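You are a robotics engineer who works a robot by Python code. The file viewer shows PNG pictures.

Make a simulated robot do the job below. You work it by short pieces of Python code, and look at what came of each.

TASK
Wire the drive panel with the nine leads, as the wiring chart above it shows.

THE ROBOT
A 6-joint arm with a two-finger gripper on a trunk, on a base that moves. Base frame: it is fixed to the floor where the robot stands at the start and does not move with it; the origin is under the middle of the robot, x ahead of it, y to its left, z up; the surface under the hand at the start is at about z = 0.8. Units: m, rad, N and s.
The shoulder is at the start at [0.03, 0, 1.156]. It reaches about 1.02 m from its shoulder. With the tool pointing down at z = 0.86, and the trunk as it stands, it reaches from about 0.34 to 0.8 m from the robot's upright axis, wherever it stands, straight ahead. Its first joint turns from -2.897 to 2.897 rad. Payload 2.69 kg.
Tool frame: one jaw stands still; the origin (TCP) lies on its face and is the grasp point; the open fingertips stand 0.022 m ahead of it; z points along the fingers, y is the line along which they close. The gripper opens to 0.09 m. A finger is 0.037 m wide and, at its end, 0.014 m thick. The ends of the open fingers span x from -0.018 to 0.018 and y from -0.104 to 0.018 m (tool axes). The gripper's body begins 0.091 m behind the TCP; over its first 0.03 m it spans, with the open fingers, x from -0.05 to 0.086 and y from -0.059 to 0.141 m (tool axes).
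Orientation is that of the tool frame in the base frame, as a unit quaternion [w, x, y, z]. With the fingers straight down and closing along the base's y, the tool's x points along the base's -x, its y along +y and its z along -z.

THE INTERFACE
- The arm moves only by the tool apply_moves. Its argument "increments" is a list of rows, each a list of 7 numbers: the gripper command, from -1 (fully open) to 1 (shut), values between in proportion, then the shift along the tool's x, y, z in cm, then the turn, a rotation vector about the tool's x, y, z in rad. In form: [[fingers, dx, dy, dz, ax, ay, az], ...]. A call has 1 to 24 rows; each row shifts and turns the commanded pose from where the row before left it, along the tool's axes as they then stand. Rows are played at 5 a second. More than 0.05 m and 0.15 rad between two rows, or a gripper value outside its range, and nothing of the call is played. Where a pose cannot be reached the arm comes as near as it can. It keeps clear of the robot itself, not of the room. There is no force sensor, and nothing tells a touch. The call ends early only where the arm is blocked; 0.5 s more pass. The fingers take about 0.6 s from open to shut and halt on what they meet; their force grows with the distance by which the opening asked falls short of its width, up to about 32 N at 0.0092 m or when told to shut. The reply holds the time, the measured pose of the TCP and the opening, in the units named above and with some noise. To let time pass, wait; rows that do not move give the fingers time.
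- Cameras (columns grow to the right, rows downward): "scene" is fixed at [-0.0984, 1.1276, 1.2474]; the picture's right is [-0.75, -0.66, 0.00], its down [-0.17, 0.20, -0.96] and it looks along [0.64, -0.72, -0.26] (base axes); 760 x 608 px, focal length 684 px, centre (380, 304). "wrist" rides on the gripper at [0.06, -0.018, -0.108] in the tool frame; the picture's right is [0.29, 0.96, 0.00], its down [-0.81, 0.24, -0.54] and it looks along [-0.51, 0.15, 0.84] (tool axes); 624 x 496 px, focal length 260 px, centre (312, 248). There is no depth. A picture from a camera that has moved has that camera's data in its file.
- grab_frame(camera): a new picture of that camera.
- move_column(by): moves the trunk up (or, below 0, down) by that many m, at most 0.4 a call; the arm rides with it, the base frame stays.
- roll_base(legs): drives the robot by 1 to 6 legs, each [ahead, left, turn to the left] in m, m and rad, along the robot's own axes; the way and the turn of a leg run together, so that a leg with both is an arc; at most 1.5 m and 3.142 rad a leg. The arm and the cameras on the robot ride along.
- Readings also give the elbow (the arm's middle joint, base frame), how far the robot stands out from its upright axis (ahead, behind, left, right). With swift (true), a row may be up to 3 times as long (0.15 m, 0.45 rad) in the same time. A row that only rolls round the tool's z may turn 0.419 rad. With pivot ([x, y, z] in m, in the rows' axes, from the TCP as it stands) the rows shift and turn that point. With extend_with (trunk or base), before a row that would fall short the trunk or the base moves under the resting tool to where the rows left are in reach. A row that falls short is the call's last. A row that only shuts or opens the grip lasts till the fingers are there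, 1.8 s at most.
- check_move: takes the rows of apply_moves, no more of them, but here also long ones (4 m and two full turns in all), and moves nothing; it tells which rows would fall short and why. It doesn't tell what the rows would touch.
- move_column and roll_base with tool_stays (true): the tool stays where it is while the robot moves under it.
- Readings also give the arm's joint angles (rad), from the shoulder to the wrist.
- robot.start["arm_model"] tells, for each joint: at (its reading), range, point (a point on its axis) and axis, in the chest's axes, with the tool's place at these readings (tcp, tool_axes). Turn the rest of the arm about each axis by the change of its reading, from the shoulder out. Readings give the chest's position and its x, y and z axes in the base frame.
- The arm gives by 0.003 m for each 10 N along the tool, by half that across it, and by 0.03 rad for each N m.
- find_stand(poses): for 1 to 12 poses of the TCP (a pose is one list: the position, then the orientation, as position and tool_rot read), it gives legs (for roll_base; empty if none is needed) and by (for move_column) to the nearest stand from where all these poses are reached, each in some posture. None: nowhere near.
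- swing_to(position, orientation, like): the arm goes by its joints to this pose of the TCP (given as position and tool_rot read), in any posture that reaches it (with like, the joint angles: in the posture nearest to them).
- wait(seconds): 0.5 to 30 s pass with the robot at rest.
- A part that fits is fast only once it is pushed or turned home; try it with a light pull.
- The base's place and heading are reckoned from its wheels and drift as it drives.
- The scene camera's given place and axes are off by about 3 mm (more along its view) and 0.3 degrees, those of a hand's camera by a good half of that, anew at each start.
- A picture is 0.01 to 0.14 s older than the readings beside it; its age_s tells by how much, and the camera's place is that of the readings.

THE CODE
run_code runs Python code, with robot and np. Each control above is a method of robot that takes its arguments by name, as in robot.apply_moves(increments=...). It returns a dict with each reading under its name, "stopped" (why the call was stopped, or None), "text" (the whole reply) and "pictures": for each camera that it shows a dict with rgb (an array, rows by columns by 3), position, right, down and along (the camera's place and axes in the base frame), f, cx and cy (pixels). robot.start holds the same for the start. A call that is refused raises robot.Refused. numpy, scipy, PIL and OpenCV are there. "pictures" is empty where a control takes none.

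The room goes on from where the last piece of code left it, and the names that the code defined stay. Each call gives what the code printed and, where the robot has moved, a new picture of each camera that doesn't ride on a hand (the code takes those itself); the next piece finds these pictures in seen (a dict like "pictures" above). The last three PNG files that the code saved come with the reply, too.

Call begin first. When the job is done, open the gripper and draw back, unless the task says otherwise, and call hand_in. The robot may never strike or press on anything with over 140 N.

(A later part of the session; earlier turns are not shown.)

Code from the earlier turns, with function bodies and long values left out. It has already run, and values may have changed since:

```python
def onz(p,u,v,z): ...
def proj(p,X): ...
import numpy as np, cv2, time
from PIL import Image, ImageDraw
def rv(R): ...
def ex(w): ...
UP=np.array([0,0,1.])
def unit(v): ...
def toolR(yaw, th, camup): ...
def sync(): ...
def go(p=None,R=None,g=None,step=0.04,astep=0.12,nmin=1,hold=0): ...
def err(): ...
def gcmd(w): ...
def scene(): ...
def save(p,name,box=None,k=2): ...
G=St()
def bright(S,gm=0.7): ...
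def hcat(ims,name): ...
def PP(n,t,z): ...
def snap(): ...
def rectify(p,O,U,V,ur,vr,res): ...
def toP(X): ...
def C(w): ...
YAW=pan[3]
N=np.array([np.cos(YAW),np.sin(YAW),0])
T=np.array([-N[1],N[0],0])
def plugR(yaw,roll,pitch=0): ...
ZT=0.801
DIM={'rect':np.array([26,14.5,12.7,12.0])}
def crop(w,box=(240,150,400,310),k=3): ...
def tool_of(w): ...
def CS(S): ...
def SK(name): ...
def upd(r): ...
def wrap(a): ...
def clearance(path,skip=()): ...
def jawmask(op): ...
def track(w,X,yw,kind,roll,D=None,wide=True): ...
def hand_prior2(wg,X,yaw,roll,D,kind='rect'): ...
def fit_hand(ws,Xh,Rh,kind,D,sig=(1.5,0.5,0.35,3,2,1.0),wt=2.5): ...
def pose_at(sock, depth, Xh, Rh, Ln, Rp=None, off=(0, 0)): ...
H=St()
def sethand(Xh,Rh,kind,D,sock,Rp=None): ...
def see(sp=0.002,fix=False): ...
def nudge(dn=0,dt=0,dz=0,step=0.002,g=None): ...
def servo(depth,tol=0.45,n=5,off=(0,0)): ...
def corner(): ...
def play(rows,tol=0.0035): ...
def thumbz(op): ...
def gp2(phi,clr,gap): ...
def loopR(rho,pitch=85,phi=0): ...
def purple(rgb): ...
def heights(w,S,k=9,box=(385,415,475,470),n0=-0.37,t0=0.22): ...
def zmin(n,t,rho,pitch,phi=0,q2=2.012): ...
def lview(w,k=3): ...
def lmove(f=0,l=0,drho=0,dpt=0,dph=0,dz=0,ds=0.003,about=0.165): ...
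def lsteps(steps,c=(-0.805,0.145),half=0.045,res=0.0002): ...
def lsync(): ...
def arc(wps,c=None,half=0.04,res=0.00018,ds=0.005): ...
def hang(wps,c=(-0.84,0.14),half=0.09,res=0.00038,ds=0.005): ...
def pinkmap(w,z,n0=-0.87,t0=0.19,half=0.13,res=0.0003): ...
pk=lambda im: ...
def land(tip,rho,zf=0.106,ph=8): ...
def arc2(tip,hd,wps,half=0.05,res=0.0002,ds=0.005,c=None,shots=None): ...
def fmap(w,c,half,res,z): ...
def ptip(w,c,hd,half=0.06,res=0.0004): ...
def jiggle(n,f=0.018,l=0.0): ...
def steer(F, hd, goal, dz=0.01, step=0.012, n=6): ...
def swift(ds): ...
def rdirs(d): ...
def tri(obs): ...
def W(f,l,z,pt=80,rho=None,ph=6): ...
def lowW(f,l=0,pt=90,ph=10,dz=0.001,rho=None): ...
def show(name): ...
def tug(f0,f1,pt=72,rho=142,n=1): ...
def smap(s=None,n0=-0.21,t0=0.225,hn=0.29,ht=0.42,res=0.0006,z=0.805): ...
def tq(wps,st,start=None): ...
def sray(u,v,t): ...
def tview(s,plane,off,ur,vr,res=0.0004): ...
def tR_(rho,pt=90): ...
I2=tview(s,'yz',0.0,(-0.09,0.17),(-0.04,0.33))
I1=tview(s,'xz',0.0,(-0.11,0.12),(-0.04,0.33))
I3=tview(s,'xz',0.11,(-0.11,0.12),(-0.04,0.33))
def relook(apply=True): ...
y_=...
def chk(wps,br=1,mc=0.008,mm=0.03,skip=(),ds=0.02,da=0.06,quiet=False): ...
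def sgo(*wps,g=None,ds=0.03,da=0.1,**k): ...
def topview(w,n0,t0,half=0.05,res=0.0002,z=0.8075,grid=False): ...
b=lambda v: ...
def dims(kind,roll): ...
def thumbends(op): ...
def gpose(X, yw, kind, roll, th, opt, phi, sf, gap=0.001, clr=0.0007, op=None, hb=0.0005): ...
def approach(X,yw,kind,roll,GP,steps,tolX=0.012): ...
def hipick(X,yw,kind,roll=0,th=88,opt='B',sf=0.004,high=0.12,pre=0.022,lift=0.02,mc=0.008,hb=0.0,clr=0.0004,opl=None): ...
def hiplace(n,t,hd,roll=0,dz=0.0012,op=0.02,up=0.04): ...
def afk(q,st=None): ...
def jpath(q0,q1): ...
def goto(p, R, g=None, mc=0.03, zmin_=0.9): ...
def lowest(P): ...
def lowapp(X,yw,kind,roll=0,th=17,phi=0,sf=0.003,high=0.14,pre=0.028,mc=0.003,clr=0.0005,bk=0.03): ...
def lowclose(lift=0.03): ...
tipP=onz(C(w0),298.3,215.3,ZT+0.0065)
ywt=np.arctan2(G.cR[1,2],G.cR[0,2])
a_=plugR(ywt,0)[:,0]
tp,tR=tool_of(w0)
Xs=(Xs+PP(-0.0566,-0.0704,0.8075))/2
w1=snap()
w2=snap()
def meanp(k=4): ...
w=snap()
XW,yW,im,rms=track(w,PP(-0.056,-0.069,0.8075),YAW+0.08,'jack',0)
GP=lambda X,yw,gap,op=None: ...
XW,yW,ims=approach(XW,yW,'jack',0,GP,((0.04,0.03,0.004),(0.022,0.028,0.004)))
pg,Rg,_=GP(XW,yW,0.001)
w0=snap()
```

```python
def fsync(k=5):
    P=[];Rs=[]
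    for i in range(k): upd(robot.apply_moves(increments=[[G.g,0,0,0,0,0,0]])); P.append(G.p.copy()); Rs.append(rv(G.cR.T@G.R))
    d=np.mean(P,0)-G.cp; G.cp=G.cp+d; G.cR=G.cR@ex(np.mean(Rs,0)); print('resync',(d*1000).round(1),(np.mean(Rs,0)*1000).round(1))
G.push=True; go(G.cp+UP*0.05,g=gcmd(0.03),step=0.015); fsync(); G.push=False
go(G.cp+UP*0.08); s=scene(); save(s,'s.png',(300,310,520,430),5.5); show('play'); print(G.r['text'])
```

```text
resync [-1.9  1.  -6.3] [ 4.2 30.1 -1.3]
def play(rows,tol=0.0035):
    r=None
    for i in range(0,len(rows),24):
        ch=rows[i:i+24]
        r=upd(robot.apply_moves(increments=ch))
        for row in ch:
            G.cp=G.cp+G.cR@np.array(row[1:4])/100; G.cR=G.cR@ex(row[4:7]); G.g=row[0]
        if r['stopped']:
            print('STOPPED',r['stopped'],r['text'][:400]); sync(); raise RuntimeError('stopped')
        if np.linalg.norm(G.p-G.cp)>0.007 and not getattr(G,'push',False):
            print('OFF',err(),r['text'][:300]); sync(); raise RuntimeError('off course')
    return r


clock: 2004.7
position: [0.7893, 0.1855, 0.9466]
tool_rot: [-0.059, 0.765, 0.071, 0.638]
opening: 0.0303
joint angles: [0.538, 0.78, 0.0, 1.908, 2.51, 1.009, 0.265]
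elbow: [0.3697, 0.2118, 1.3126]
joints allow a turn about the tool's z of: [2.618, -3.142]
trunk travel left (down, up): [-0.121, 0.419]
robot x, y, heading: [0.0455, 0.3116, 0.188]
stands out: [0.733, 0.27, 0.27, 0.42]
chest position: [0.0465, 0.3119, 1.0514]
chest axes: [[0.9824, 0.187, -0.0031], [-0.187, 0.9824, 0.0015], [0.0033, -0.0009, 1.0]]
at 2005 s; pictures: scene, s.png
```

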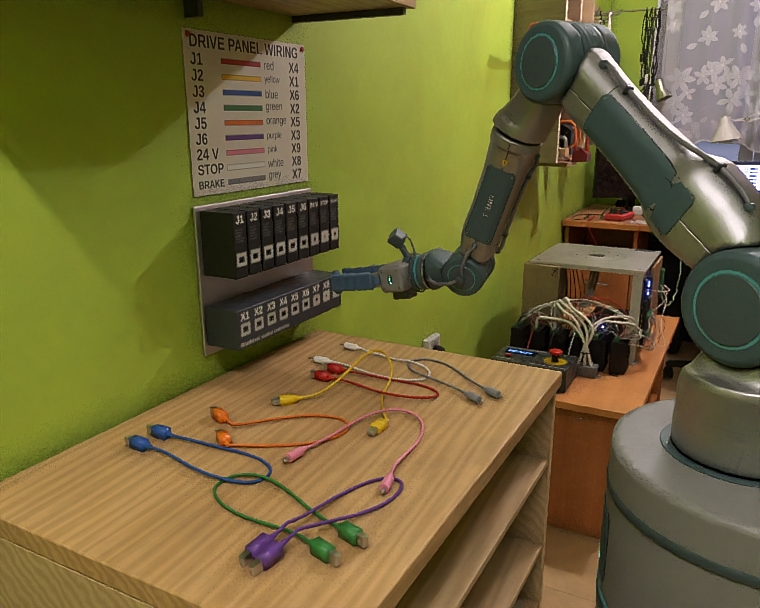

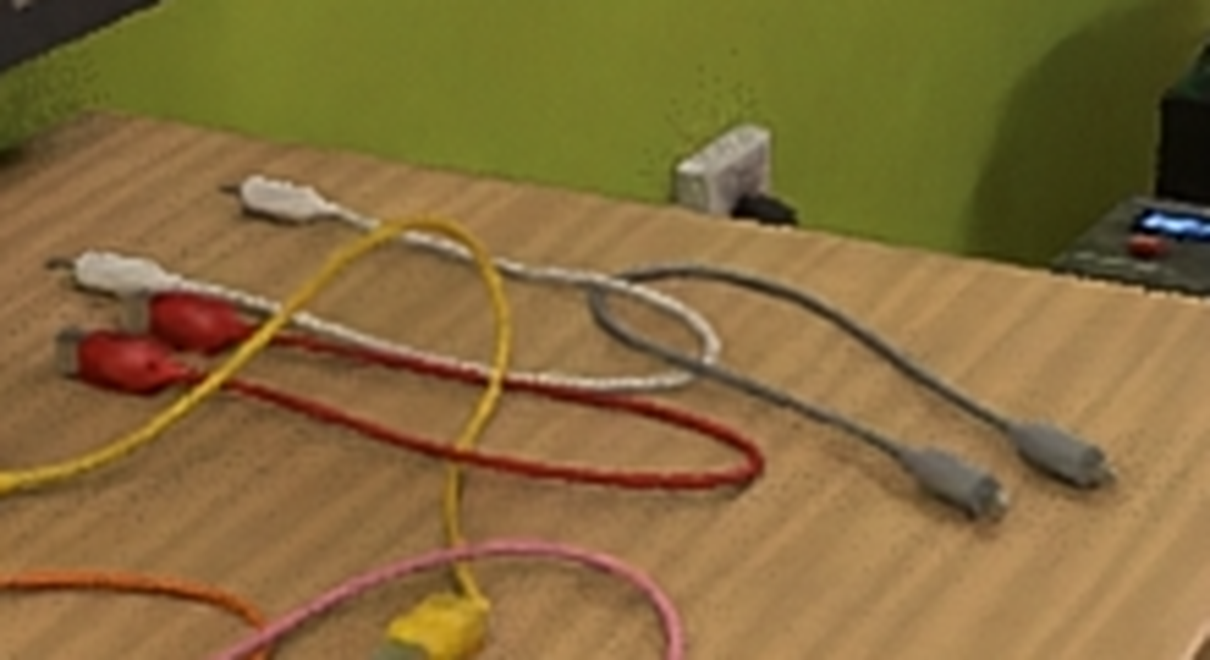

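```python
cs=CS(scene()); cam=np.array(cs['position']); vd=np.array(cs['along']); P0=cam+vd*0.27
def nearview(R,name,U,V,O=(0,-0.015,0.004),half=0.045):
    p=P0-R@np.array(O); goto(p,R); s=scene(); im=rectify(bright(CS(s),0.6),G.p+G.R@np.array(O),G.R@np.array(U,float),G.R@np.array(V,float),(-half,half),(-half,half),0.00014); I=Image.fromarray(im); d=ImageDraw.Draw(I)
    for u in range(-40,41,10):
        for v in range(-40,41,10):
            x_=(u/1000+half)/0.00014; y_=(half-v/1000)/0.00014; c_='red' if u==0 or v==0 else 'white'; d.line([x_-2,y_,x_+2,y_],fill=c_); d.line([x_,y_-2,x_,y_+2],fill=c_)
    d.text((4,4),name,fill='white'); return I
go(g=gcmd(0.013))
z_=-vd; x_=unit(UP-z_*(UP@z_)); R1=np.stack([x_,np.cross(z_,x_),z_],1)
goto(PP(-0.45,0.3,1.12),toolR(YAW+np.radians(60),np.radians(10),True))
I1=nearview(R1,'from tip: right=-y up=+x; centre y=-15,x=0',(0,-1,0),(1,0,0))
x_=-vd; z_=unit(-UP+x_*(UP@x_)); R2=np.stack([x_,np.cross(z_,x_),z_],1)
I2=nearview(R2,'from +x: right=+y up=-z; centre y=-15,z=4',(0,1,0),(0,0,-1))
y_=vd; z_=unit(-UP+y_*(UP@y_)); R3=np.stack([np.cross(y_,z_),y_,z_],1)
try: I3=nearview(R3,'from -y: right=+x up=-z',(1,0,0),(0,0,-1),O=(0,-0.025,0.004))
except Exception as e: print(e); I3=I2
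hcat([I1,I2,I3],'m.png')
```

```text
Traceback (most recent call last):
  File "code236", line 10, in <module>
    goto(PP(-0.45,0.3,1.12),toolR(YAW+np.radians(60),np.radians(10),True))
    ~~~~^^^^^^^^^^^^^^^^^^^^^^^^^^^^^^^^^^^^^^^^^^^^^^^^^^^^^^^^^^^^^^^^^^
  File "code230", line 16, in goto
    if margin(q1)<0.02: raise RuntimeError('out of reach')
                        ^^^^^^^^^^^^^^^^^^^^^^^^^^^^^^^^^^
RuntimeError: out of reach
at 2005 s; pictures: scene
```

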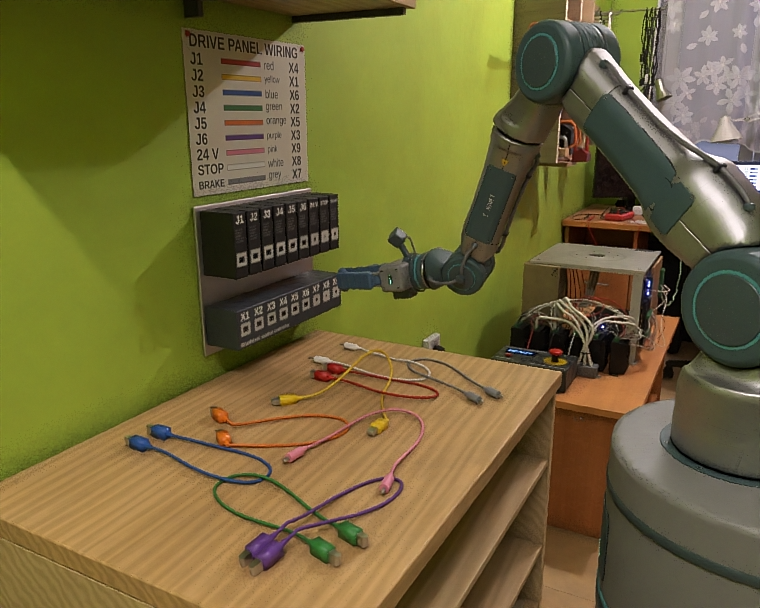

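```python
goto(PP(-0.25,0.35,1.12),toolR(YAW+np.radians(55),np.radians(10),True))
I1=nearview(R1,'from tip: right=-y up=+x; centre y=-15,x=0',(0,-1,0),(1,0,0))
x_=-vd; z_=unit(-UP+x_*(UP@x_)); R2=np.stack([x_,np.cross(z_,x_),z_],1)
y_=vd; z_=unit(-UP+y_*(UP@y_)); R3=np.stack([np.cross(y_,z_),y_,z_],1)
Is=[I1]
for R_,nm,U_,V_,O_ in ((R3,'from -y: right=+x up=-z',(1,0,0),(0,0,-1),(0,-0.025,0.004)),(R2,'from +x: right=+y up=-z; centre y=-15,z=4',(0,1,0),(0,0,-1),(0,-0.015,0.004))):
    try: Is.append(nearview(R_,nm,U_,V_,O=O_))
    except Exception as e: print(nm,e)
hcat(Is,'m.png')
```

```text
at 2038 s; pictures: scene, m.png
```

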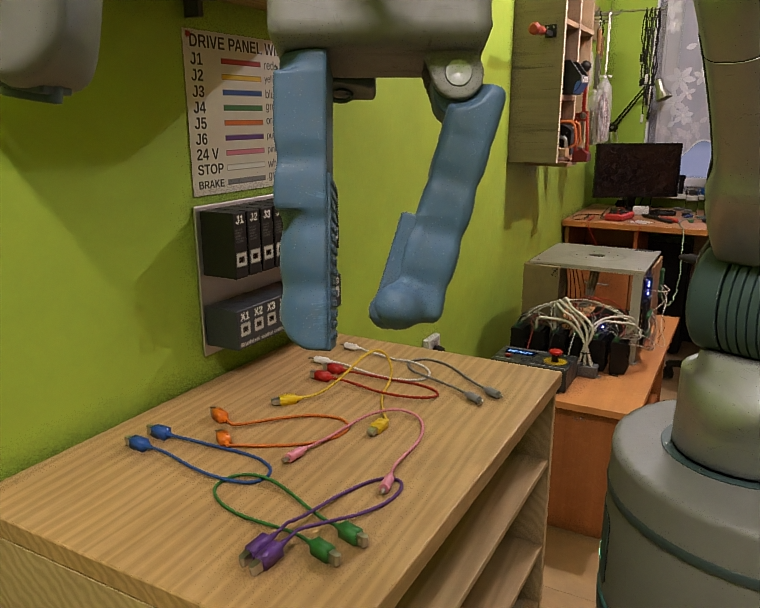

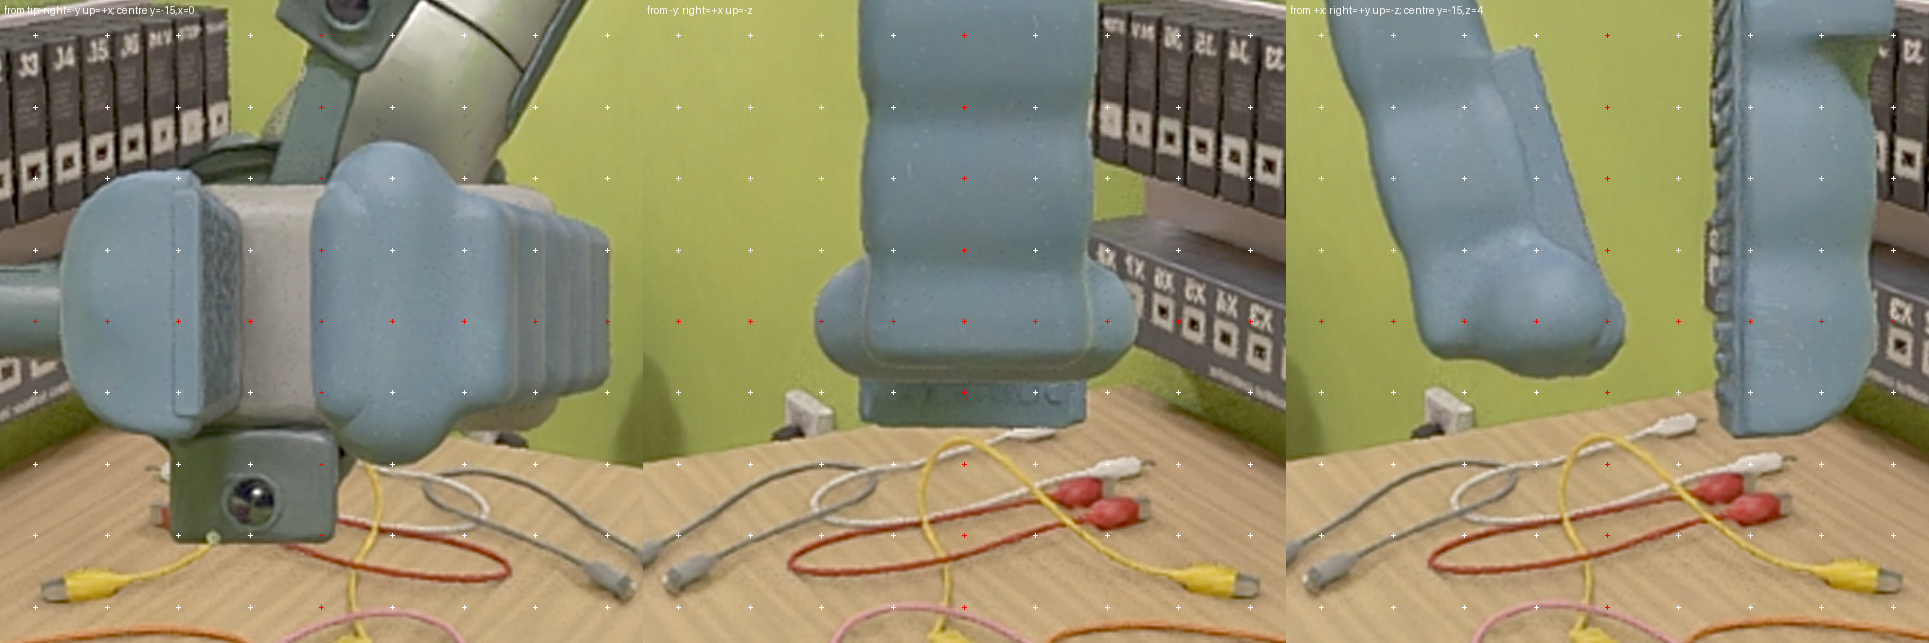

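```python
def thumbends(op): 
    return np.array([[s_*0.0131,-(op+0.012),thumbz(op)-0.0023] for s_ in (-1,1)])
def play(rows,tol=0.0035):
    r=None
    for i in range(0,len(rows),24):
        ch=rows[i:i+24]
        r=upd(robot.apply_moves(increments=ch))
        for row in ch:
            G.cp=G.cp+G.cR@np.array(row[1:4])/100; G.cR=G.cR@ex(row[4:7]); G.g=row[0]
        if r['stopped']:
            print('STOPPED',r['stopped'],r['text'][:400]); sync(); raise RuntimeError('stopped')
        if np.linalg.norm(G.p-G.cp)>0.007 and not getattr(G,'push',False):
            print('OFF',err(),r['text'][:300]); raise RuntimeError('off course')
    return r
goto(PP(-0.3,0.3,1.05),toolR(YAW+np.radians(10),np.radians(85),False),g=gcmd(0.03)); fsync()
GP=lambda X,yw,gap,op=None:gpose(X,yw,'jack',0,17,'A',2,0.007,gap,0.0003,0.013,0.0003)
pg,Rg,_=GP(XW,yW,0.004); print(pg[2],clearance([(pg,Rg)],('finger','thumb')))
goto(pg+UP*0.14-N*0.03,Rg); fsync()
XW,yW,ims=approach(XW,yW,'jack',0,GP,((0.05,0.03,0.004),(0.025,0.028,0.004))); hcat(ims,'f.png')
pg,Rg,_=GP(XW,yW,0.001); go(pg+UP*0.01,Rg,g=gcmd(0.019),step=0.008); go(pg+UP*0.004,step=0.003)
for dz in (0.004,0.002,0.001,0,-0.001):
    go(pg+UP*dz,step=0.002); p,o=meanp(3); print(dz,((p-pg)*1000).round(1),(rv(G.R@G.cR.T)*1000).round(0))
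w0=snap(); save(w0,'w.png',(200,130,400,330),4)
```

```text
resync [-0.7  2.6 -0.2] [ 1.1 -4.2  2.6]
0.825054726293526 (0.0191, 'block/table')
resync [ 0.8 -1.5  0.8] [ 4.  -1.1  2.6]
0.05 [-0.0437 -0.062   0.8075] 0.2 0.11 meas-cmd mm [-0.1  0.5 -2.6] mrad [-2.  -0.5 -6.2]
Traceback (most recent call last):
  File "code238", line 19, in <module>
    XW,yW,ims=approach(XW,yW,'jack',0,GP,((0.05,0.03,0.004),(0.025,0.028,0.004))); hcat(ims,'f.png')
              ~~~~~~~~^^^^^^^^^^^^^^^^^^^^^^^^^^^^^^^^^^^^^^^^^^^^^^^^^^^^^^^^^^^
  File "code226", line 24, in approach
    hcat(ims,'f.png'); save(w_,'w.png',(100,50,520,400),2); raise RuntimeError('plug moved or lost')
                                                            ^^^^^^^^^^^^^^^^^^^^^^^^^^^^^^^^^^^^^^^^
RuntimeError: plug moved or lost
at 2056 s; pictures: scene, f.png, w.png
```

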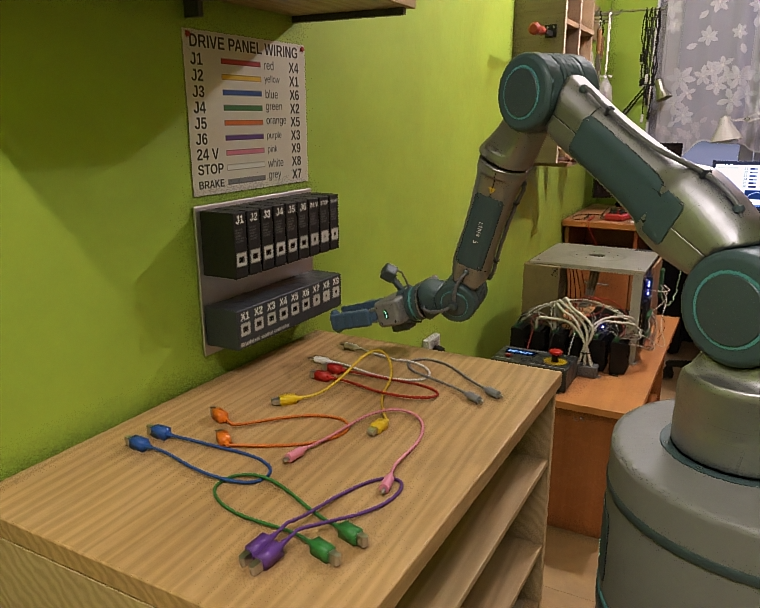

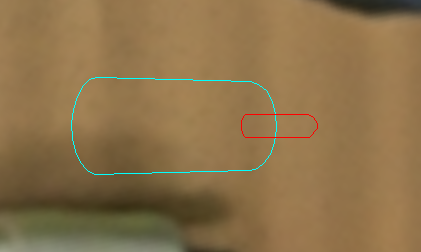

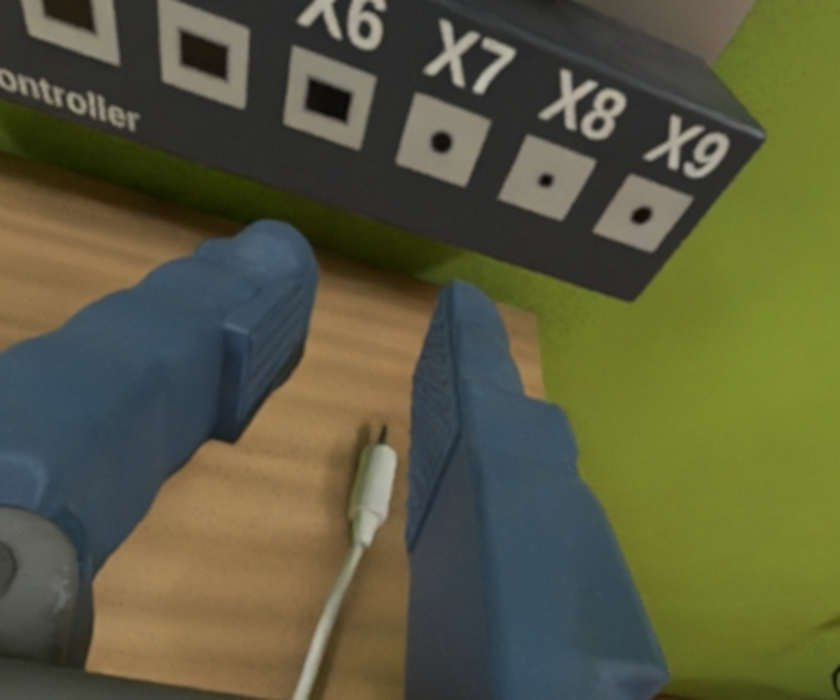

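```python
RULE={'white':lambda r,g,b:(b>0.255)&(np.abs(r-g)<0.06)&(b<0.38),'grey':lambda r,g,b:(b>0.255)&(np.abs(r-g)<0.06)&(b<0.38),'pink':lambda r,g,b:(b-g>-0.035)&(r>0.38),'red':lambda r,g,b:(r>0.56)&(g-b<0.09),
 'orange':lambda r,g,b:(r>0.55)&(g-b>0.09),'yellow':lambda r,g,b:(b<0.13)&(g>0.37)&(r>0.46),'green':lambda r,g,b:(g>0.44)&(r<0.35),'blue':lambda r,g,b:(b>0.46)&(r<0.24),'purple':lambda r,g,b:(b>0.38)&(r>g+0.04)}
def findplug(w,col,X,yw,rad=0.045,res=0.0005):
    c=C(w); cen=X-plugR(yw,0)[:,0]*0.013; cen[2]=ZT+0.0068
    im=rectify(c,cen,-T,N,(-rad-0.03,rad+0.03),(-rad-0.03,rad+0.03),res).astype(float)+3; s=im.sum(-1); r_,g_,b_=[im[...,i]/s for i in range(3)]
    occ=rectify(dict(c,rgb=np.repeat((jawmask(w['open'])*255).astype(np.uint8)[...,None],3,2)),cen,-T,N,(-rad-0.03,rad+0.03),(-rad-0.03,rad+0.03),res)[...,0]>0
    m=(RULE[col](r_,g_,b_)&~occ&(s>30)).astype(np.uint8); m=cv2.morphologyEx(m,cv2.MORPH_CLOSE,np.ones((3,3),np.uint8)); m=cv2.morphologyEx(m,cv2.MORPH_OPEN,cv2.getStructuringElement(cv2.MORPH_ELLIPSE,(18,18)))
    k,lab,st,cent=cv2.connectedComponentsWithStats(m); best=None
    for i in range(1,k):
        if not 600<st[i,4]<4500: continue
        v,u=np.nonzero(lab==i); P=np.stack([(rad+0.03)-v*res,(rad+0.03)-u*res],1); mu=P.mean(0); ev,V=np.linalg.eigh(np.cov((P-mu).T)); d=V[:,1]; y=YAW+np.arctan2(d[1],d[0])
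        if abs(wrap(y-yw))>np.pi/2: y=wrap(y+np.pi)
        y=yw+wrap(y-yw)
        if np.linalg.norm(mu)<rad and (best is None or np.linalg.norm(mu)<best[0]): best=(np.linalg.norm(mu),cen+N*mu[0]+T*mu[1]+plugR(y,0)[:,0]*0.0135,y)
    if best is None: print('  no blob'); return X,yw
    Xn=best[1]; Xn[2]=X[2]; return Xn,best[2]
def approach(X,yw,kind,roll,GP,steps,tolX=0.008):
    ims=[];Xs=[]
    for i,(dz,op,gap) in enumerate(steps):
        pg,Rg,_=GP(X,yw,gap,op); go(pg+UP*dz,Rg,g=gcmd(op),step=0.025 if dz>0.03 else 0.01,hold=1); w_=snap()
        if i==0: X,yw=findplug(w_,H.col,X,yw)
        Xn,ywn,im,rms=track(w_,X,yw,kind,roll); ims.append(im); print(dz,toP(Xn),round(np.degrees(ywn-YAW),1),round(rms,2),err())
        if np.linalg.norm(Xn-X)>tolX or abs(ywn-yw)>(0.4 if i==0 else 0.2):
            hcat(ims,'f.png'); save(w_,'w.png',(100,50,520,400),2); raise RuntimeError('plug moved or lost')
        X,yw=Xn,ywn; Xs.append(X)
    if len(Xs)>1 and np.linalg.norm(Xs[-1]-Xs[-2])<0.003: X=(Xs[-1]+Xs[-2])/2
    return X,yw,ims
H.col='white'
XW,yW,ims=approach(XW,yW,'jack',0,GP,((0.055,0.03,0.004),(0.04,0.03,0.004),(0.025,0.028,0.004))); hcat(ims,'f.png')
pg,Rg,_=GP(XW,yW,0.001); go(pg+UP*0.01,Rg,g=gcmd(0.019),step=0.008); go(pg+UP*0.004,step=0.003)
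for dz in (0.004,0.002,0.001,0,-0.001):
    go(pg+UP*dz,step=0.002); p,o=meanp(3); print(dz,((p-pg)*1000).round(1),(rv(G.R@G.cR.T)*1000).round(0))
w0=snap(); save(w0,'w.png',(200,130,400,330),4)
```

```text
0.055 [-0.0597 -0.0814  0.8075] -3.4 0.25 meas-cmd mm [ 0.3  0.8 -2.5] mrad [-0.5 -0.3 -5. ]
0.04 [-0.0601 -0.0801  0.8075] -3.0 0.22 meas-cmd mm [-0.7 -0.2 -1.6] mrad [-1.  -1.5 -5.7]
0.025 [-0.0616 -0.0793  0.8075] -2.9 0.31 meas-cmd mm [ 1.3  0.1 -1.9] mrad [-0.6  3.1 -8.5]
0.004 [-0.6 -0.7  1.1] [-6. -2. -9.]
0.002 [ 0.6 -0.5  0.2] [-6. -2. -9.]
0.001 [-0.  -0.  -2.2] [-6. -2. -9.]
0 [-0.3  1.5 -2.4] [-6. -2. -9.]
-0.001 [-0.7  1.1 -2.6] [-6. -2. -9.]
at 2067 s; pictures: scene, f.png, w.png
```

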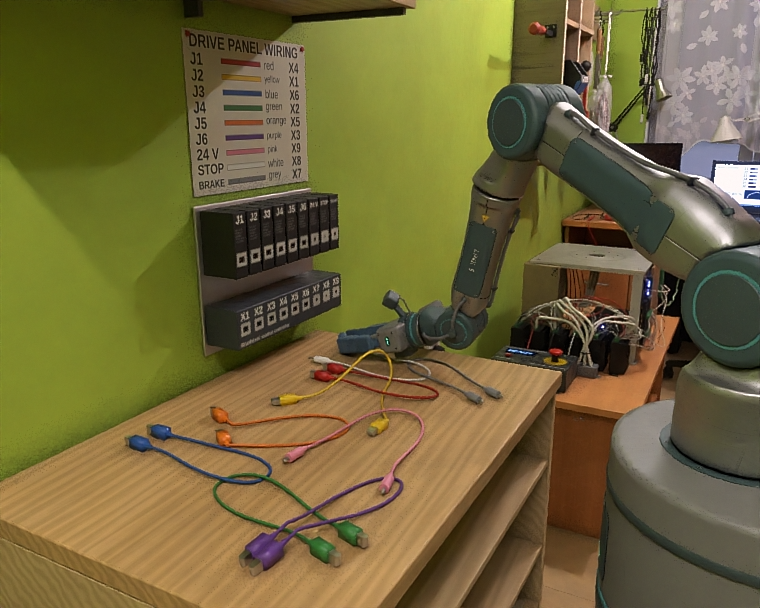

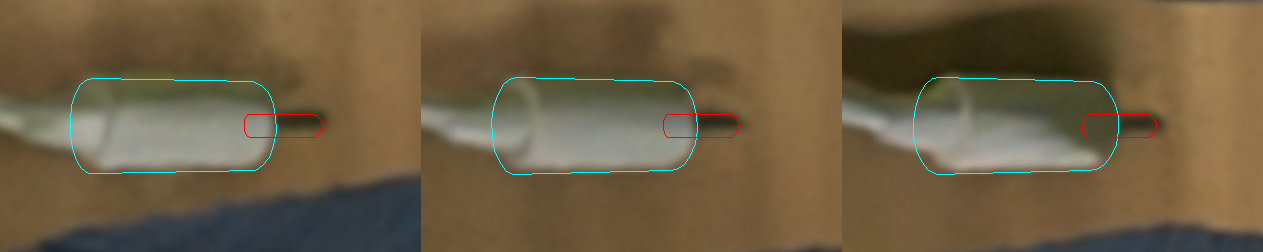

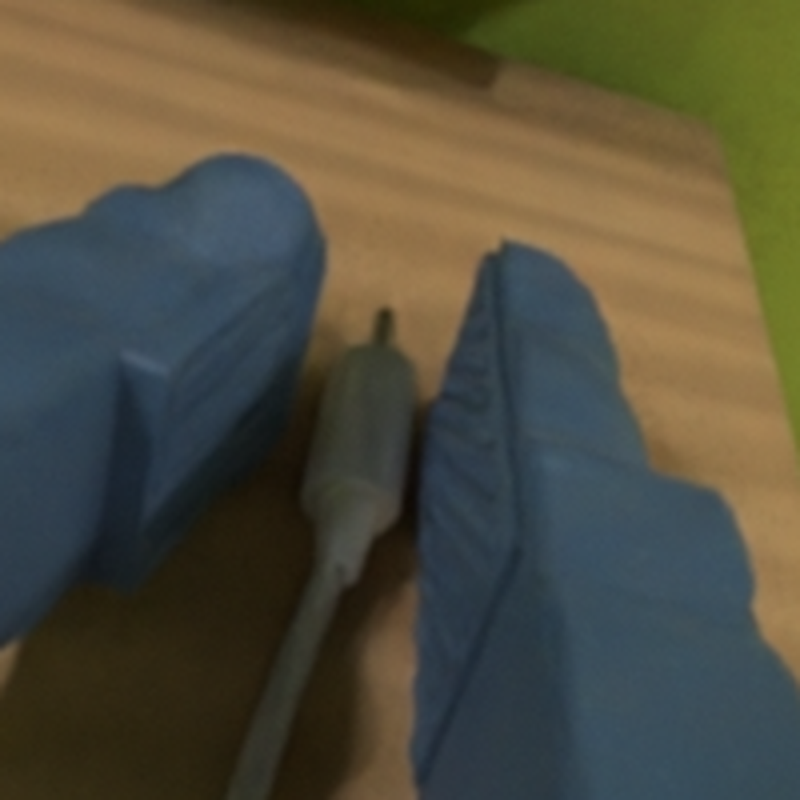

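```python
for dz in (-0.002,-0.003,-0.004):
    go(pg+UP*dz,step=0.002); p,o=meanp(3); print(dz,((p-pg)*1000).round(1),(rv(G.R@G.cR.T)*1000).round(0))
    if (p-pg)[2]-dz>-0.0003: break
ims=[crop(bright(snap()),(240,170,360,300),3.2)]
for op in (0.0135,0.0105,0.0075):
    go(g=gcmd(op),hold=3); p,o=meanp(2); print(op,round(o,4),((p-pg)*1000).round(1),(rv(G.R@G.cR.T)*1000).round(0)); ims.append(crop(bright(snap()),(240,170,360,300),3.2))
hcat(ims,'w.png')
```

```text
-0.002 [-0.2 -0.2 -3.5] [-6. -2. -9.]
-0.003 [-0.1 -0.1 -3.8] [-1. -1. -3.]
-0.004 [-0.1 -0.2 -3.8] [-1. -1. -3.]
0.0135 0.0136 [-0.   0.2 -3.9] [ 2.  1. -3.]
0.0105 0.0119 [ 0.1  0.1 -3.9] [ 2. -2. -6.]
0.0075 0.0116 [ 0.1 -0.  -3.9] [ 2. -5.  1.]
at 2077 s; pictures: scene, w.png
```

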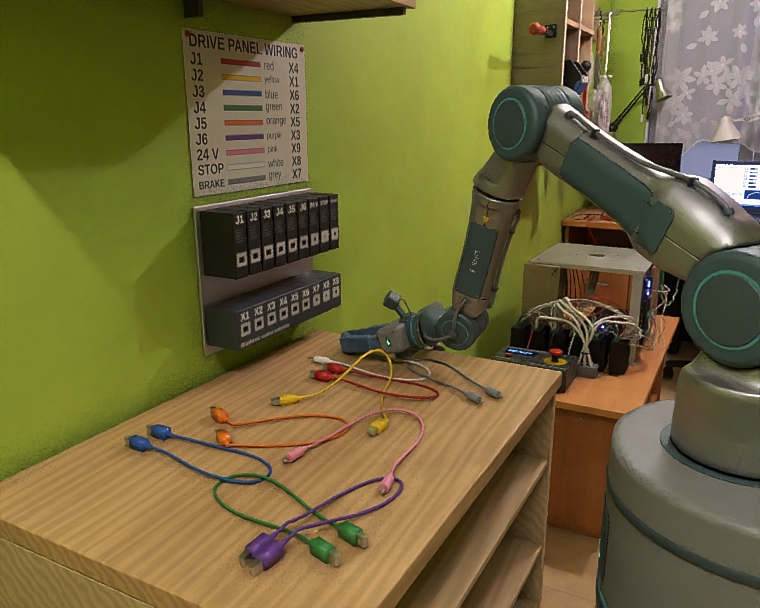

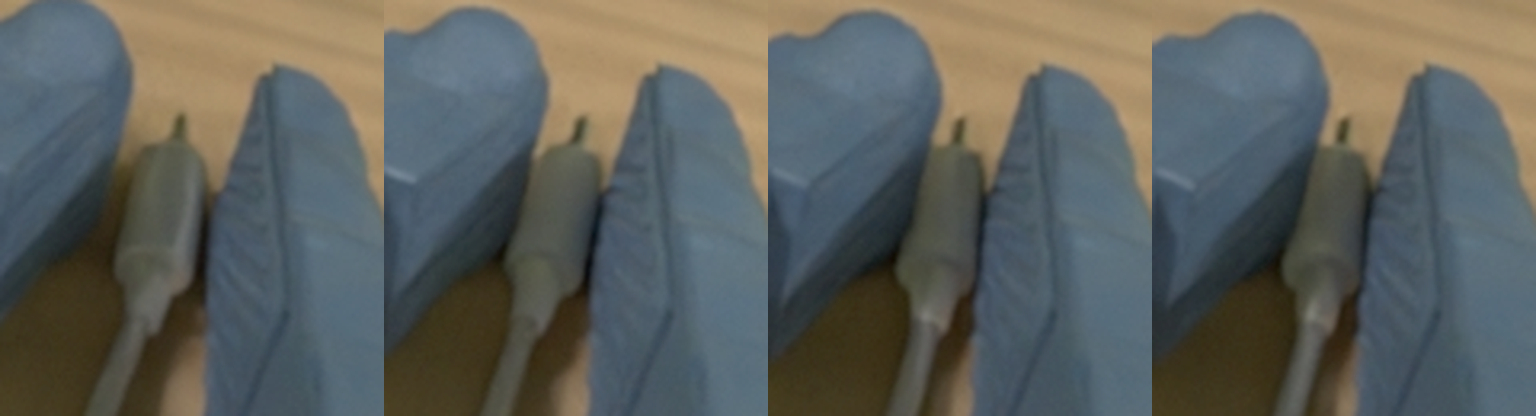

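```python
go(g=1,hold=3); p,o=meanp(2); print(o,((p-pg)*1000).round(1)); wg=snap()
tp,tR=tool_of(wg); tipP=onz(C(wg),240+(1343-1152)/3.2,170+118/3.2,ZT+0.0065); print('tip in tool',tR.T@(tipP-tp)*1000)
Xh0,Rh0=hand_prior2(wg,XW,yW,0,DIM['jack'],'jack'); print(Xh0*1000,(Xh0+Rh0[:,0]*0.0125)*1000)
go(G.cp+UP*0.03-N*0.003,step=0.008); w1=snap(); go(G.cp+UP*0.03-N*0.01,step=0.01); w2=snap(); print(G.open)
Xh,Rh,x,im=fit_hand([w1,w2],Xh0,Rh0,'jack',DIM['jack'],sig=(2,0.7,1.5,3,3,1.5)); print(x.round(1),(Xh*1000).round(1),((Xh+Rh[:,0]*0.0125)*1000).round(1),Rh[:,0])
hcat([crop(bright(w_),(260,185,340,285),4.5) for w_ in (wg,w1,w2)]+im,'w.png'); save(scene(),'s.png',(310,260,420,360),8)
```

```text
0.0113 [ 0.2 -0.1 -3.9]
tip in tool [-2.6724 -7.1605 35.3748]
[-6.7384 -6.2    21.7628] [-3.1296 -6.2    33.7305]
0.0113
[ 2.3  0.7  1.6  0.1 -2.4 -1.3] [-7.8 -5.9 24.5] [-4.4 -6.2 36.5] [ 0.2762 -0.0239  0.9608]
at 2081 s; pictures: scene, s.png
```

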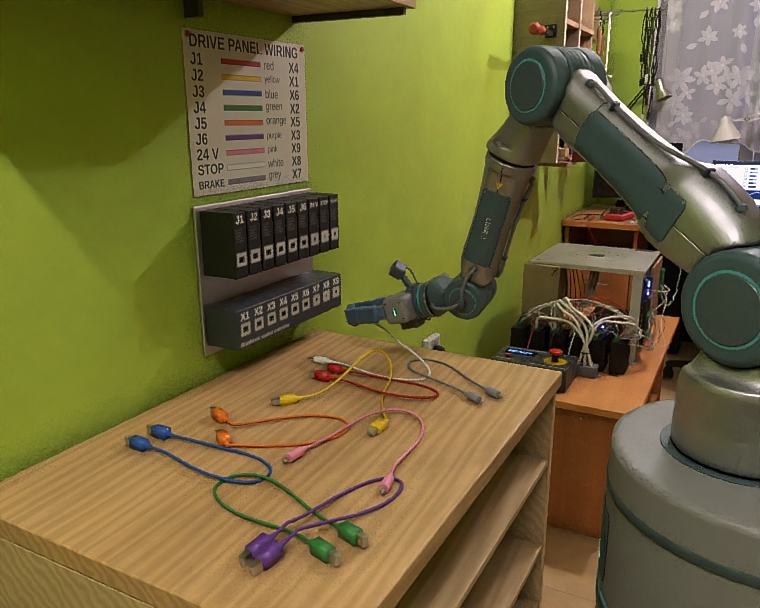

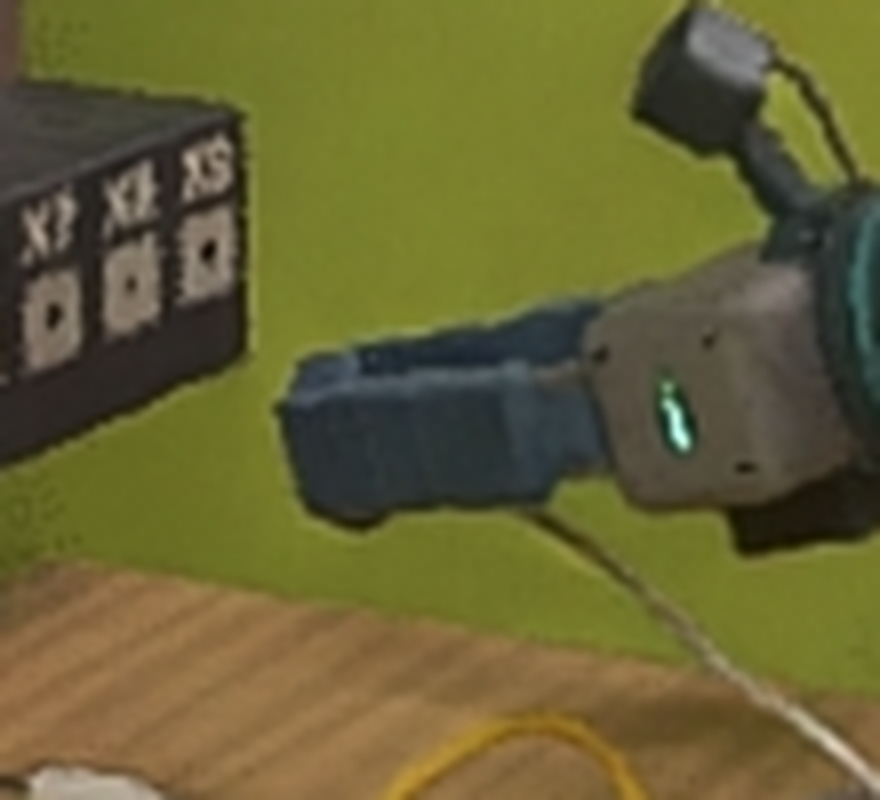

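```python
def hcat(ims,name):
    I=Image.new('RGB',(sum(i.width for i in ims),max(i.height for i in ims))); x=0
    for i in ims: I.paste(i,(x,0)); x+=i.width
    if name:
        J=I if I.width<=2000 else I.resize((2000,int(I.height*2000/I.width)),Image.LANCZOS); J.save(name)
    return I
def mark(w=None,k=6,box=(262,178,338,262)):
    # zoomed picture with the modelled tip (red) and the socket (cyan)
    w=H.w if w is None else w; I=crop(bright(w,0.75),box,k); d=ImageDraw.Draw(I); c=H.c
    for X_,col in ((H.tp+H.tR@(H.X+H.R[:,0]*H.D[3]/1000),'red'),(SK(H.sock),'cyan')):
        u,v=(proj(c,X_[None])[0]-box[:2])*k; d.line([u-14,v,u-6,v],fill=col); d.line([u+6,v,u+14,v],fill=col); d.line([u,v-14,u,v-6],fill=col); d.line([u,v+6,u,v+14],fill=col)
    return I
Xh=Xh+np.array([0.0004,-0.0001,-0.0008]); sethand(Xh,Rh,'jack',DIM['jack'],'X8')
p,R=pose_at('X8',-0.025,H.X,H.R,12.5); sgo((p,R),ds=0.012); print(see(0.004,True)); i0=mark()
p,R=pose_at('X8',-0.010,H.X,H.R,12.5); go(p,R,step=0.006); print(see(0.003,True)); i1=mark()
servo(-4); i2=mark(); print('corner',corner()); hcat([i0,i1,i2]+im[:1],'w.png')
```

```text
tip [-24.3  -1.3  -3.2] lag [ 0.5  0.5 -3.2] rot [-3. -1. -5.] k 9 rms 0.08 open 0.0113
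tip [-9.1 -0.3 -3.1] lag [ 0.7 -1.2 -3.2] rot [-1. -3. -2.] k 8 rms 0.09 open 0.0113
4 tip [-4.1  0.2 -0.7] lag [ 0.4 -1.1 -3.6] rot [-0. -3. -2.] k 6 rms 0.09 open 0.0113
corner -11.437656907518688
at 2087 s; pictures: scene, w.png
```

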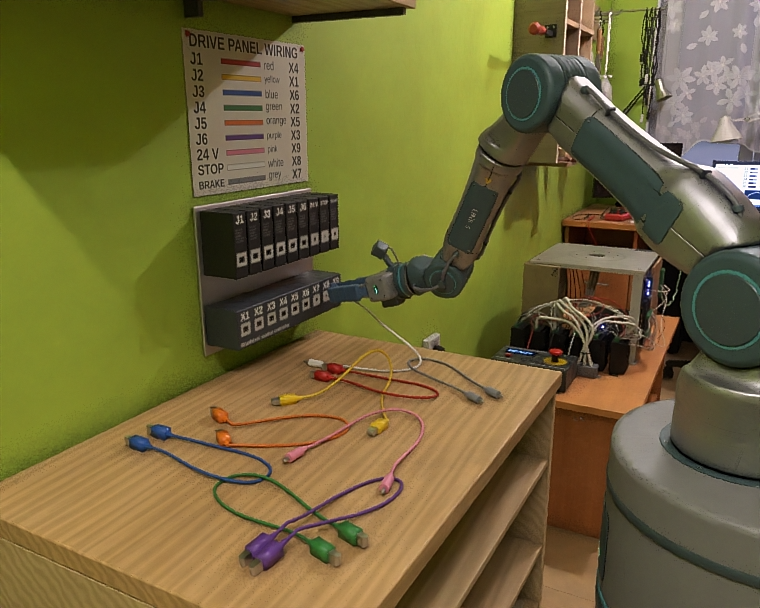

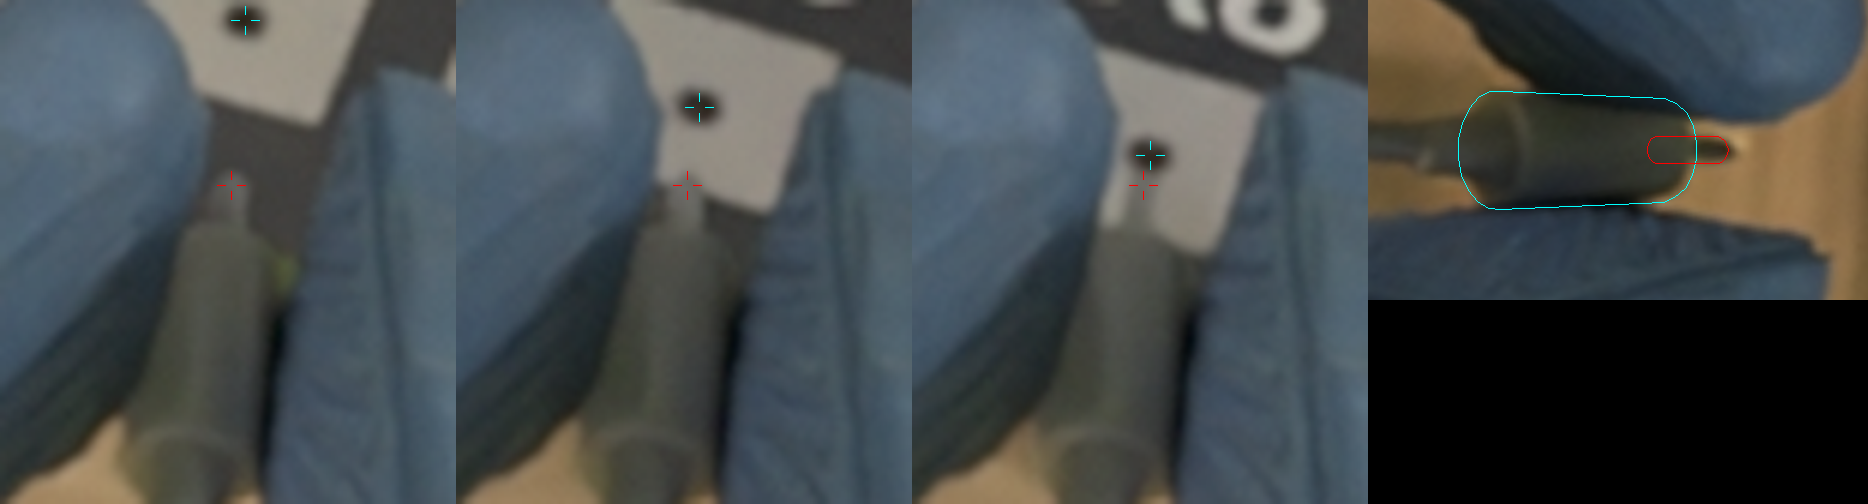

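```python
G.push=True; ims=[]
def feed(k,step=2.0,maxlag=3.5,lim=-0.3):
    l0=H.lag0
    for i in range(k):
        nudge(step); s=see(); ims.append(mark(k=4)); print(s,'dlag',(H.lag-l0).round(1),'corner %.1f'%corner())
        if (H.lag-l0)[0]<-maxlag or corner()>lim: break
H.lag0=H.lag.copy(); nudge(0,0,0.4); feed(6); hcat(ims,'w.png')
```

```text
tip [-2.1  0.2 -0.4] lag [ 0.4 -1.1 -3.7] rot [-0. -3. -2.] k 5 rms 0.09 open 0.0113 dlag [-0. -0. -0.] corner -9.5
tip [-0.5  0.6  0.2] lag [-0.  -0.7 -3.1] rot [ 0. -4. -1.] k 5 rms 0.10 open 0.0113 dlag [-0.5  0.4  0.5] corner -7.9
tip [1.3 0.2 0.4] lag [-0.2 -1.1 -2.9] rot [-1. -1. -3.] k 5 rms 0.10 open 0.0113 dlag [-0.6  0.1  0.7] corner -6.1
tip [2.9 0.2 0.3] lag [-0.5 -1.1 -2.9] rot [-1. -0. -2.] k 5 rms 0.11 open 0.0113 dlag [-1.   0.   0.7] corner -4.4
tip [4.9 0.3 0. ] lag [-0.6 -1.1 -3.2] rot [ 0. -2. -0.] k 4 rms 0.08 open 0.0113 dlag [-1.   0.1  0.4] corner -2.4
tip [6.3 0.3 0.1] lag [-1.2 -1.  -3.1] rot [-0. -1. -1.] k 4 rms 0.09 open 0.0113 dlag [-1.6  0.1  0.5] corner -1.0
at 2090 s; pictures: scene, w.png
```

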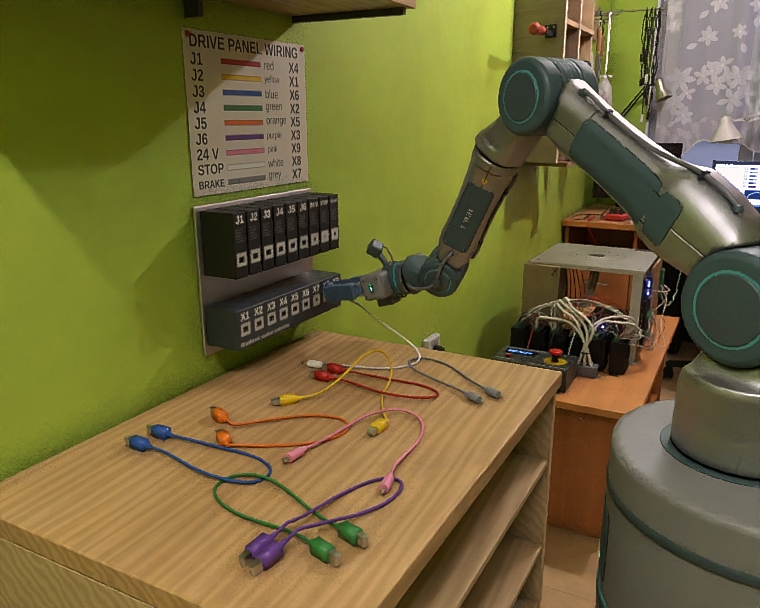

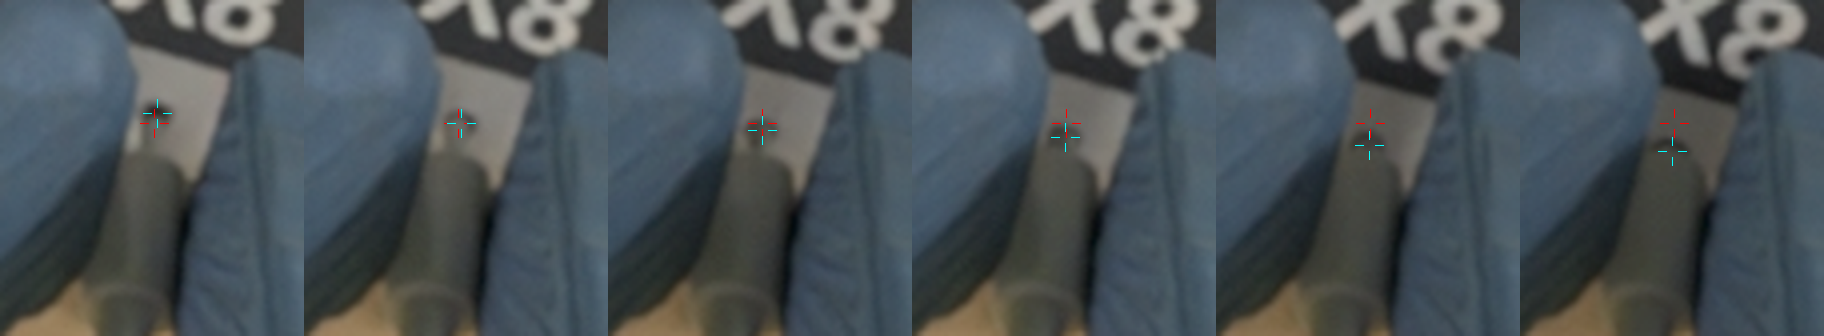

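```python
def regrip(th2=5,bk=0.0215,x0=-0.002,rel=0.0045):
    Wd=H.Wd; depth=H.e[0]/1000; Ln=H.D[3]/1000; Xp=H.tp+H.tR@H.X
    y=H.tR[:,1]-N*(H.tR[:,1]@N); y=unit(y); x_=np.cross(y,N); t2=np.radians(th2); z_=np.cos(t2)*N-np.sin(t2)*x_; R2=np.stack([np.cross(y,z_),y,z_],1)
    Xh2=np.array([x0,H.X[1],0.0045+bk]); p2=Xp-R2@Xh2; off=(N*H.lag0[0]+T*H.lag0[1]+UP*H.lag0[2])/1000; Rp=H.tR@H.R; dR=G.cR@H.tR.T
    path=chk([(p2-off,dR@R2)],skip=('finger','thumb'),quiet=True)
    go(H.tp-off); go(g=gcmd(Wd+rel),hold=3); go(G.cp+y*0.0012-N*0.001); H.wrel=snap()
    go(p2-off+y*0.0012,dR@R2,step=0.002,astep=0.04); go(p2-off+y*0.0001,step=0.002)
    H.X=Xh2; H.R=R2.T@Rp; s=see(); print('before closing',s)
    go(g=gcmd(Wd-0.003),hold=3); o1=G.open; go(g=1,hold=2); print('closed',o1,G.open,see(),'corner %.1f'%corner())
H.Wd=0.013; ims=[]; feed(1,1.2); regrip(); ims.append(crop(bright(H.wrel),(262,178,338,262),4)); ims.append(mark(k=4,box=(250,165,340,262))); hcat(ims,'w.png'); save(scene(),'s.png',(290,240,420,340),7)
```

```text
tip [7.  0.4 0. ] lag [-1.7 -1.  -3.2] rot [ 0. -1.  0.] k 4 rms 0.08 open 0.0113 dlag [-2.1  0.1  0.5] corner -0.3
before closing tip [7.5 0.1 0.6] lag [ 0.9 -1.  -3. ] rot [-8.  1. -7.] k 4 rms 0.12 open 0.0171
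closed 0.0119 0.0116 tip [ 7.4 -0.4  0.7] lag [ 0.9 -1.6 -2.8] rot [-2.  3. -5.] k 5 rms 0.09 open 0.0116 corner -7.3
at 2097 s; pictures: scene, w.png, s.png
```

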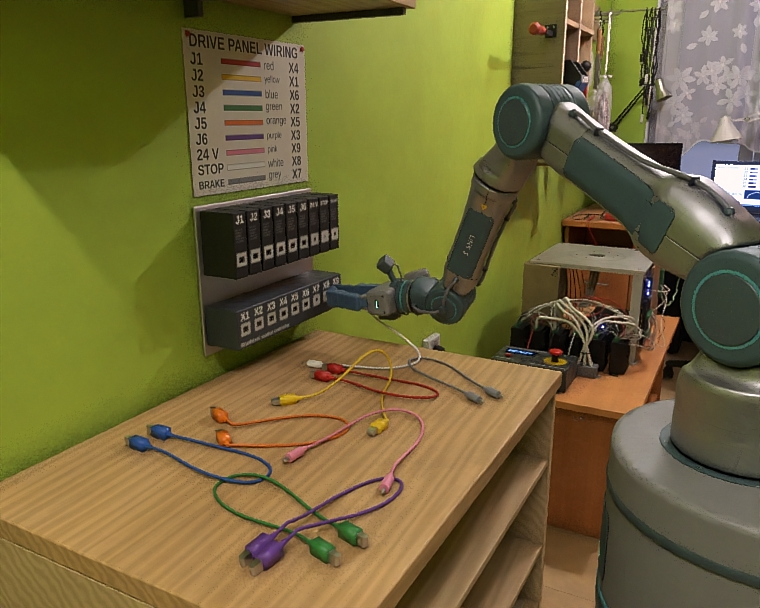

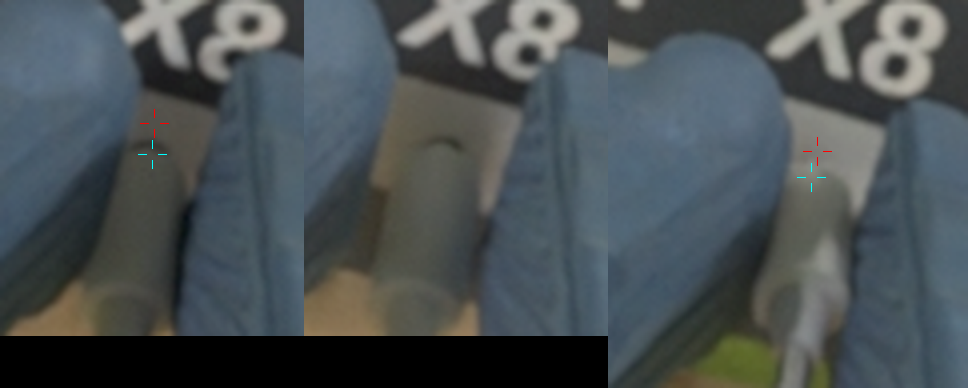

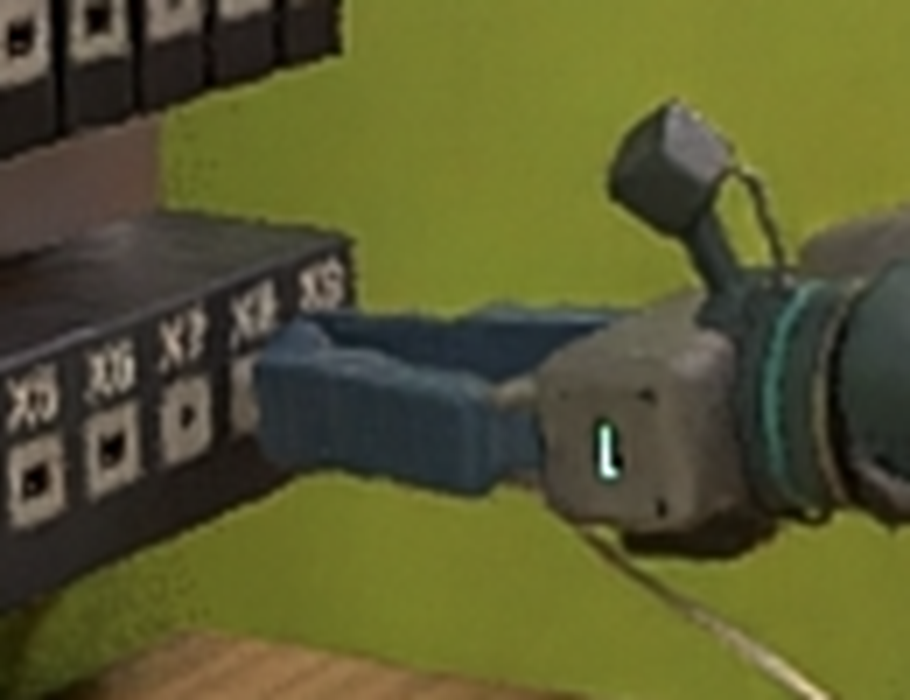

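```python
H.lag0=H.lag.copy(); ims=[]; feed(9,1.5,maxlag=6.5,lim=0.5); hcat(ims[::2]+ims[-1:],'w.png')
```

```text
tip [ 7.4 -0.4  0.7] lag [-0.6 -1.6 -2.8] rot [-3.  4. -5.] k 5 rms 0.09 open 0.0116 dlag [-1.5  0.   0. ] corner -7.3
tip [ 7.9 -0.3  0.6] lag [-1.7 -1.5 -2.9] rot [-2.  1. -4.] k 5 rms 0.08 open 0.0114 dlag [-2.5  0.1 -0.1] corner -6.8
tip [ 8.6 -0.3  0.7] lag [-2.5 -1.5 -2.9] rot [-2.  1. -4.] k 5 rms 0.09 open 0.0114 dlag [-3.3  0.1 -0.1] corner -6.1
tip [ 9.1 -0.3  0.7] lag [-3.4 -1.6 -2.9] rot [-1.  1. -2.] k 5 rms 0.10 open 0.0114 dlag [-4.3  0.  -0.1] corner -5.6
tip [11.2 -0.2  0.7] lag [-2.9 -1.5 -2.8] rot [-3.  1. -3.] k 4 rms 0.07 open 0.0114 dlag [-3.7  0.1 -0. ] corner -3.5
tip [12.7 -0.2  0.7] lag [-2.8 -1.4 -2.9] rot [-2.  0. -4.] k 3 rms 0.08 open 0.0114 dlag [-3.7  0.2 -0.1] corner -2.0
tip [13.3 -0.1  0.7] lag [-3.7 -1.3 -3. ] rot [-1.  0. -6.] k 3 rms 0.10 open 0.0114 dlag [-4.6  0.3 -0.2] corner -1.4
tip [13.3 -0.1  0.7] lag [-5.3 -1.4 -2.9] rot [-1.  1. -5.] k 3 rms 0.10 open 0.0114 dlag [-6.1  0.3 -0.1] corner -1.4
tip [13.4 -0.1  0.8] lag [-6.7 -1.4 -2.8] rot [-2.  2. -3.] k 3 rms 0.08 open 0.0114 dlag [-7.5  0.3  0. ] corner -1.3
at 2101 s; pictures: scene, w.png
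```

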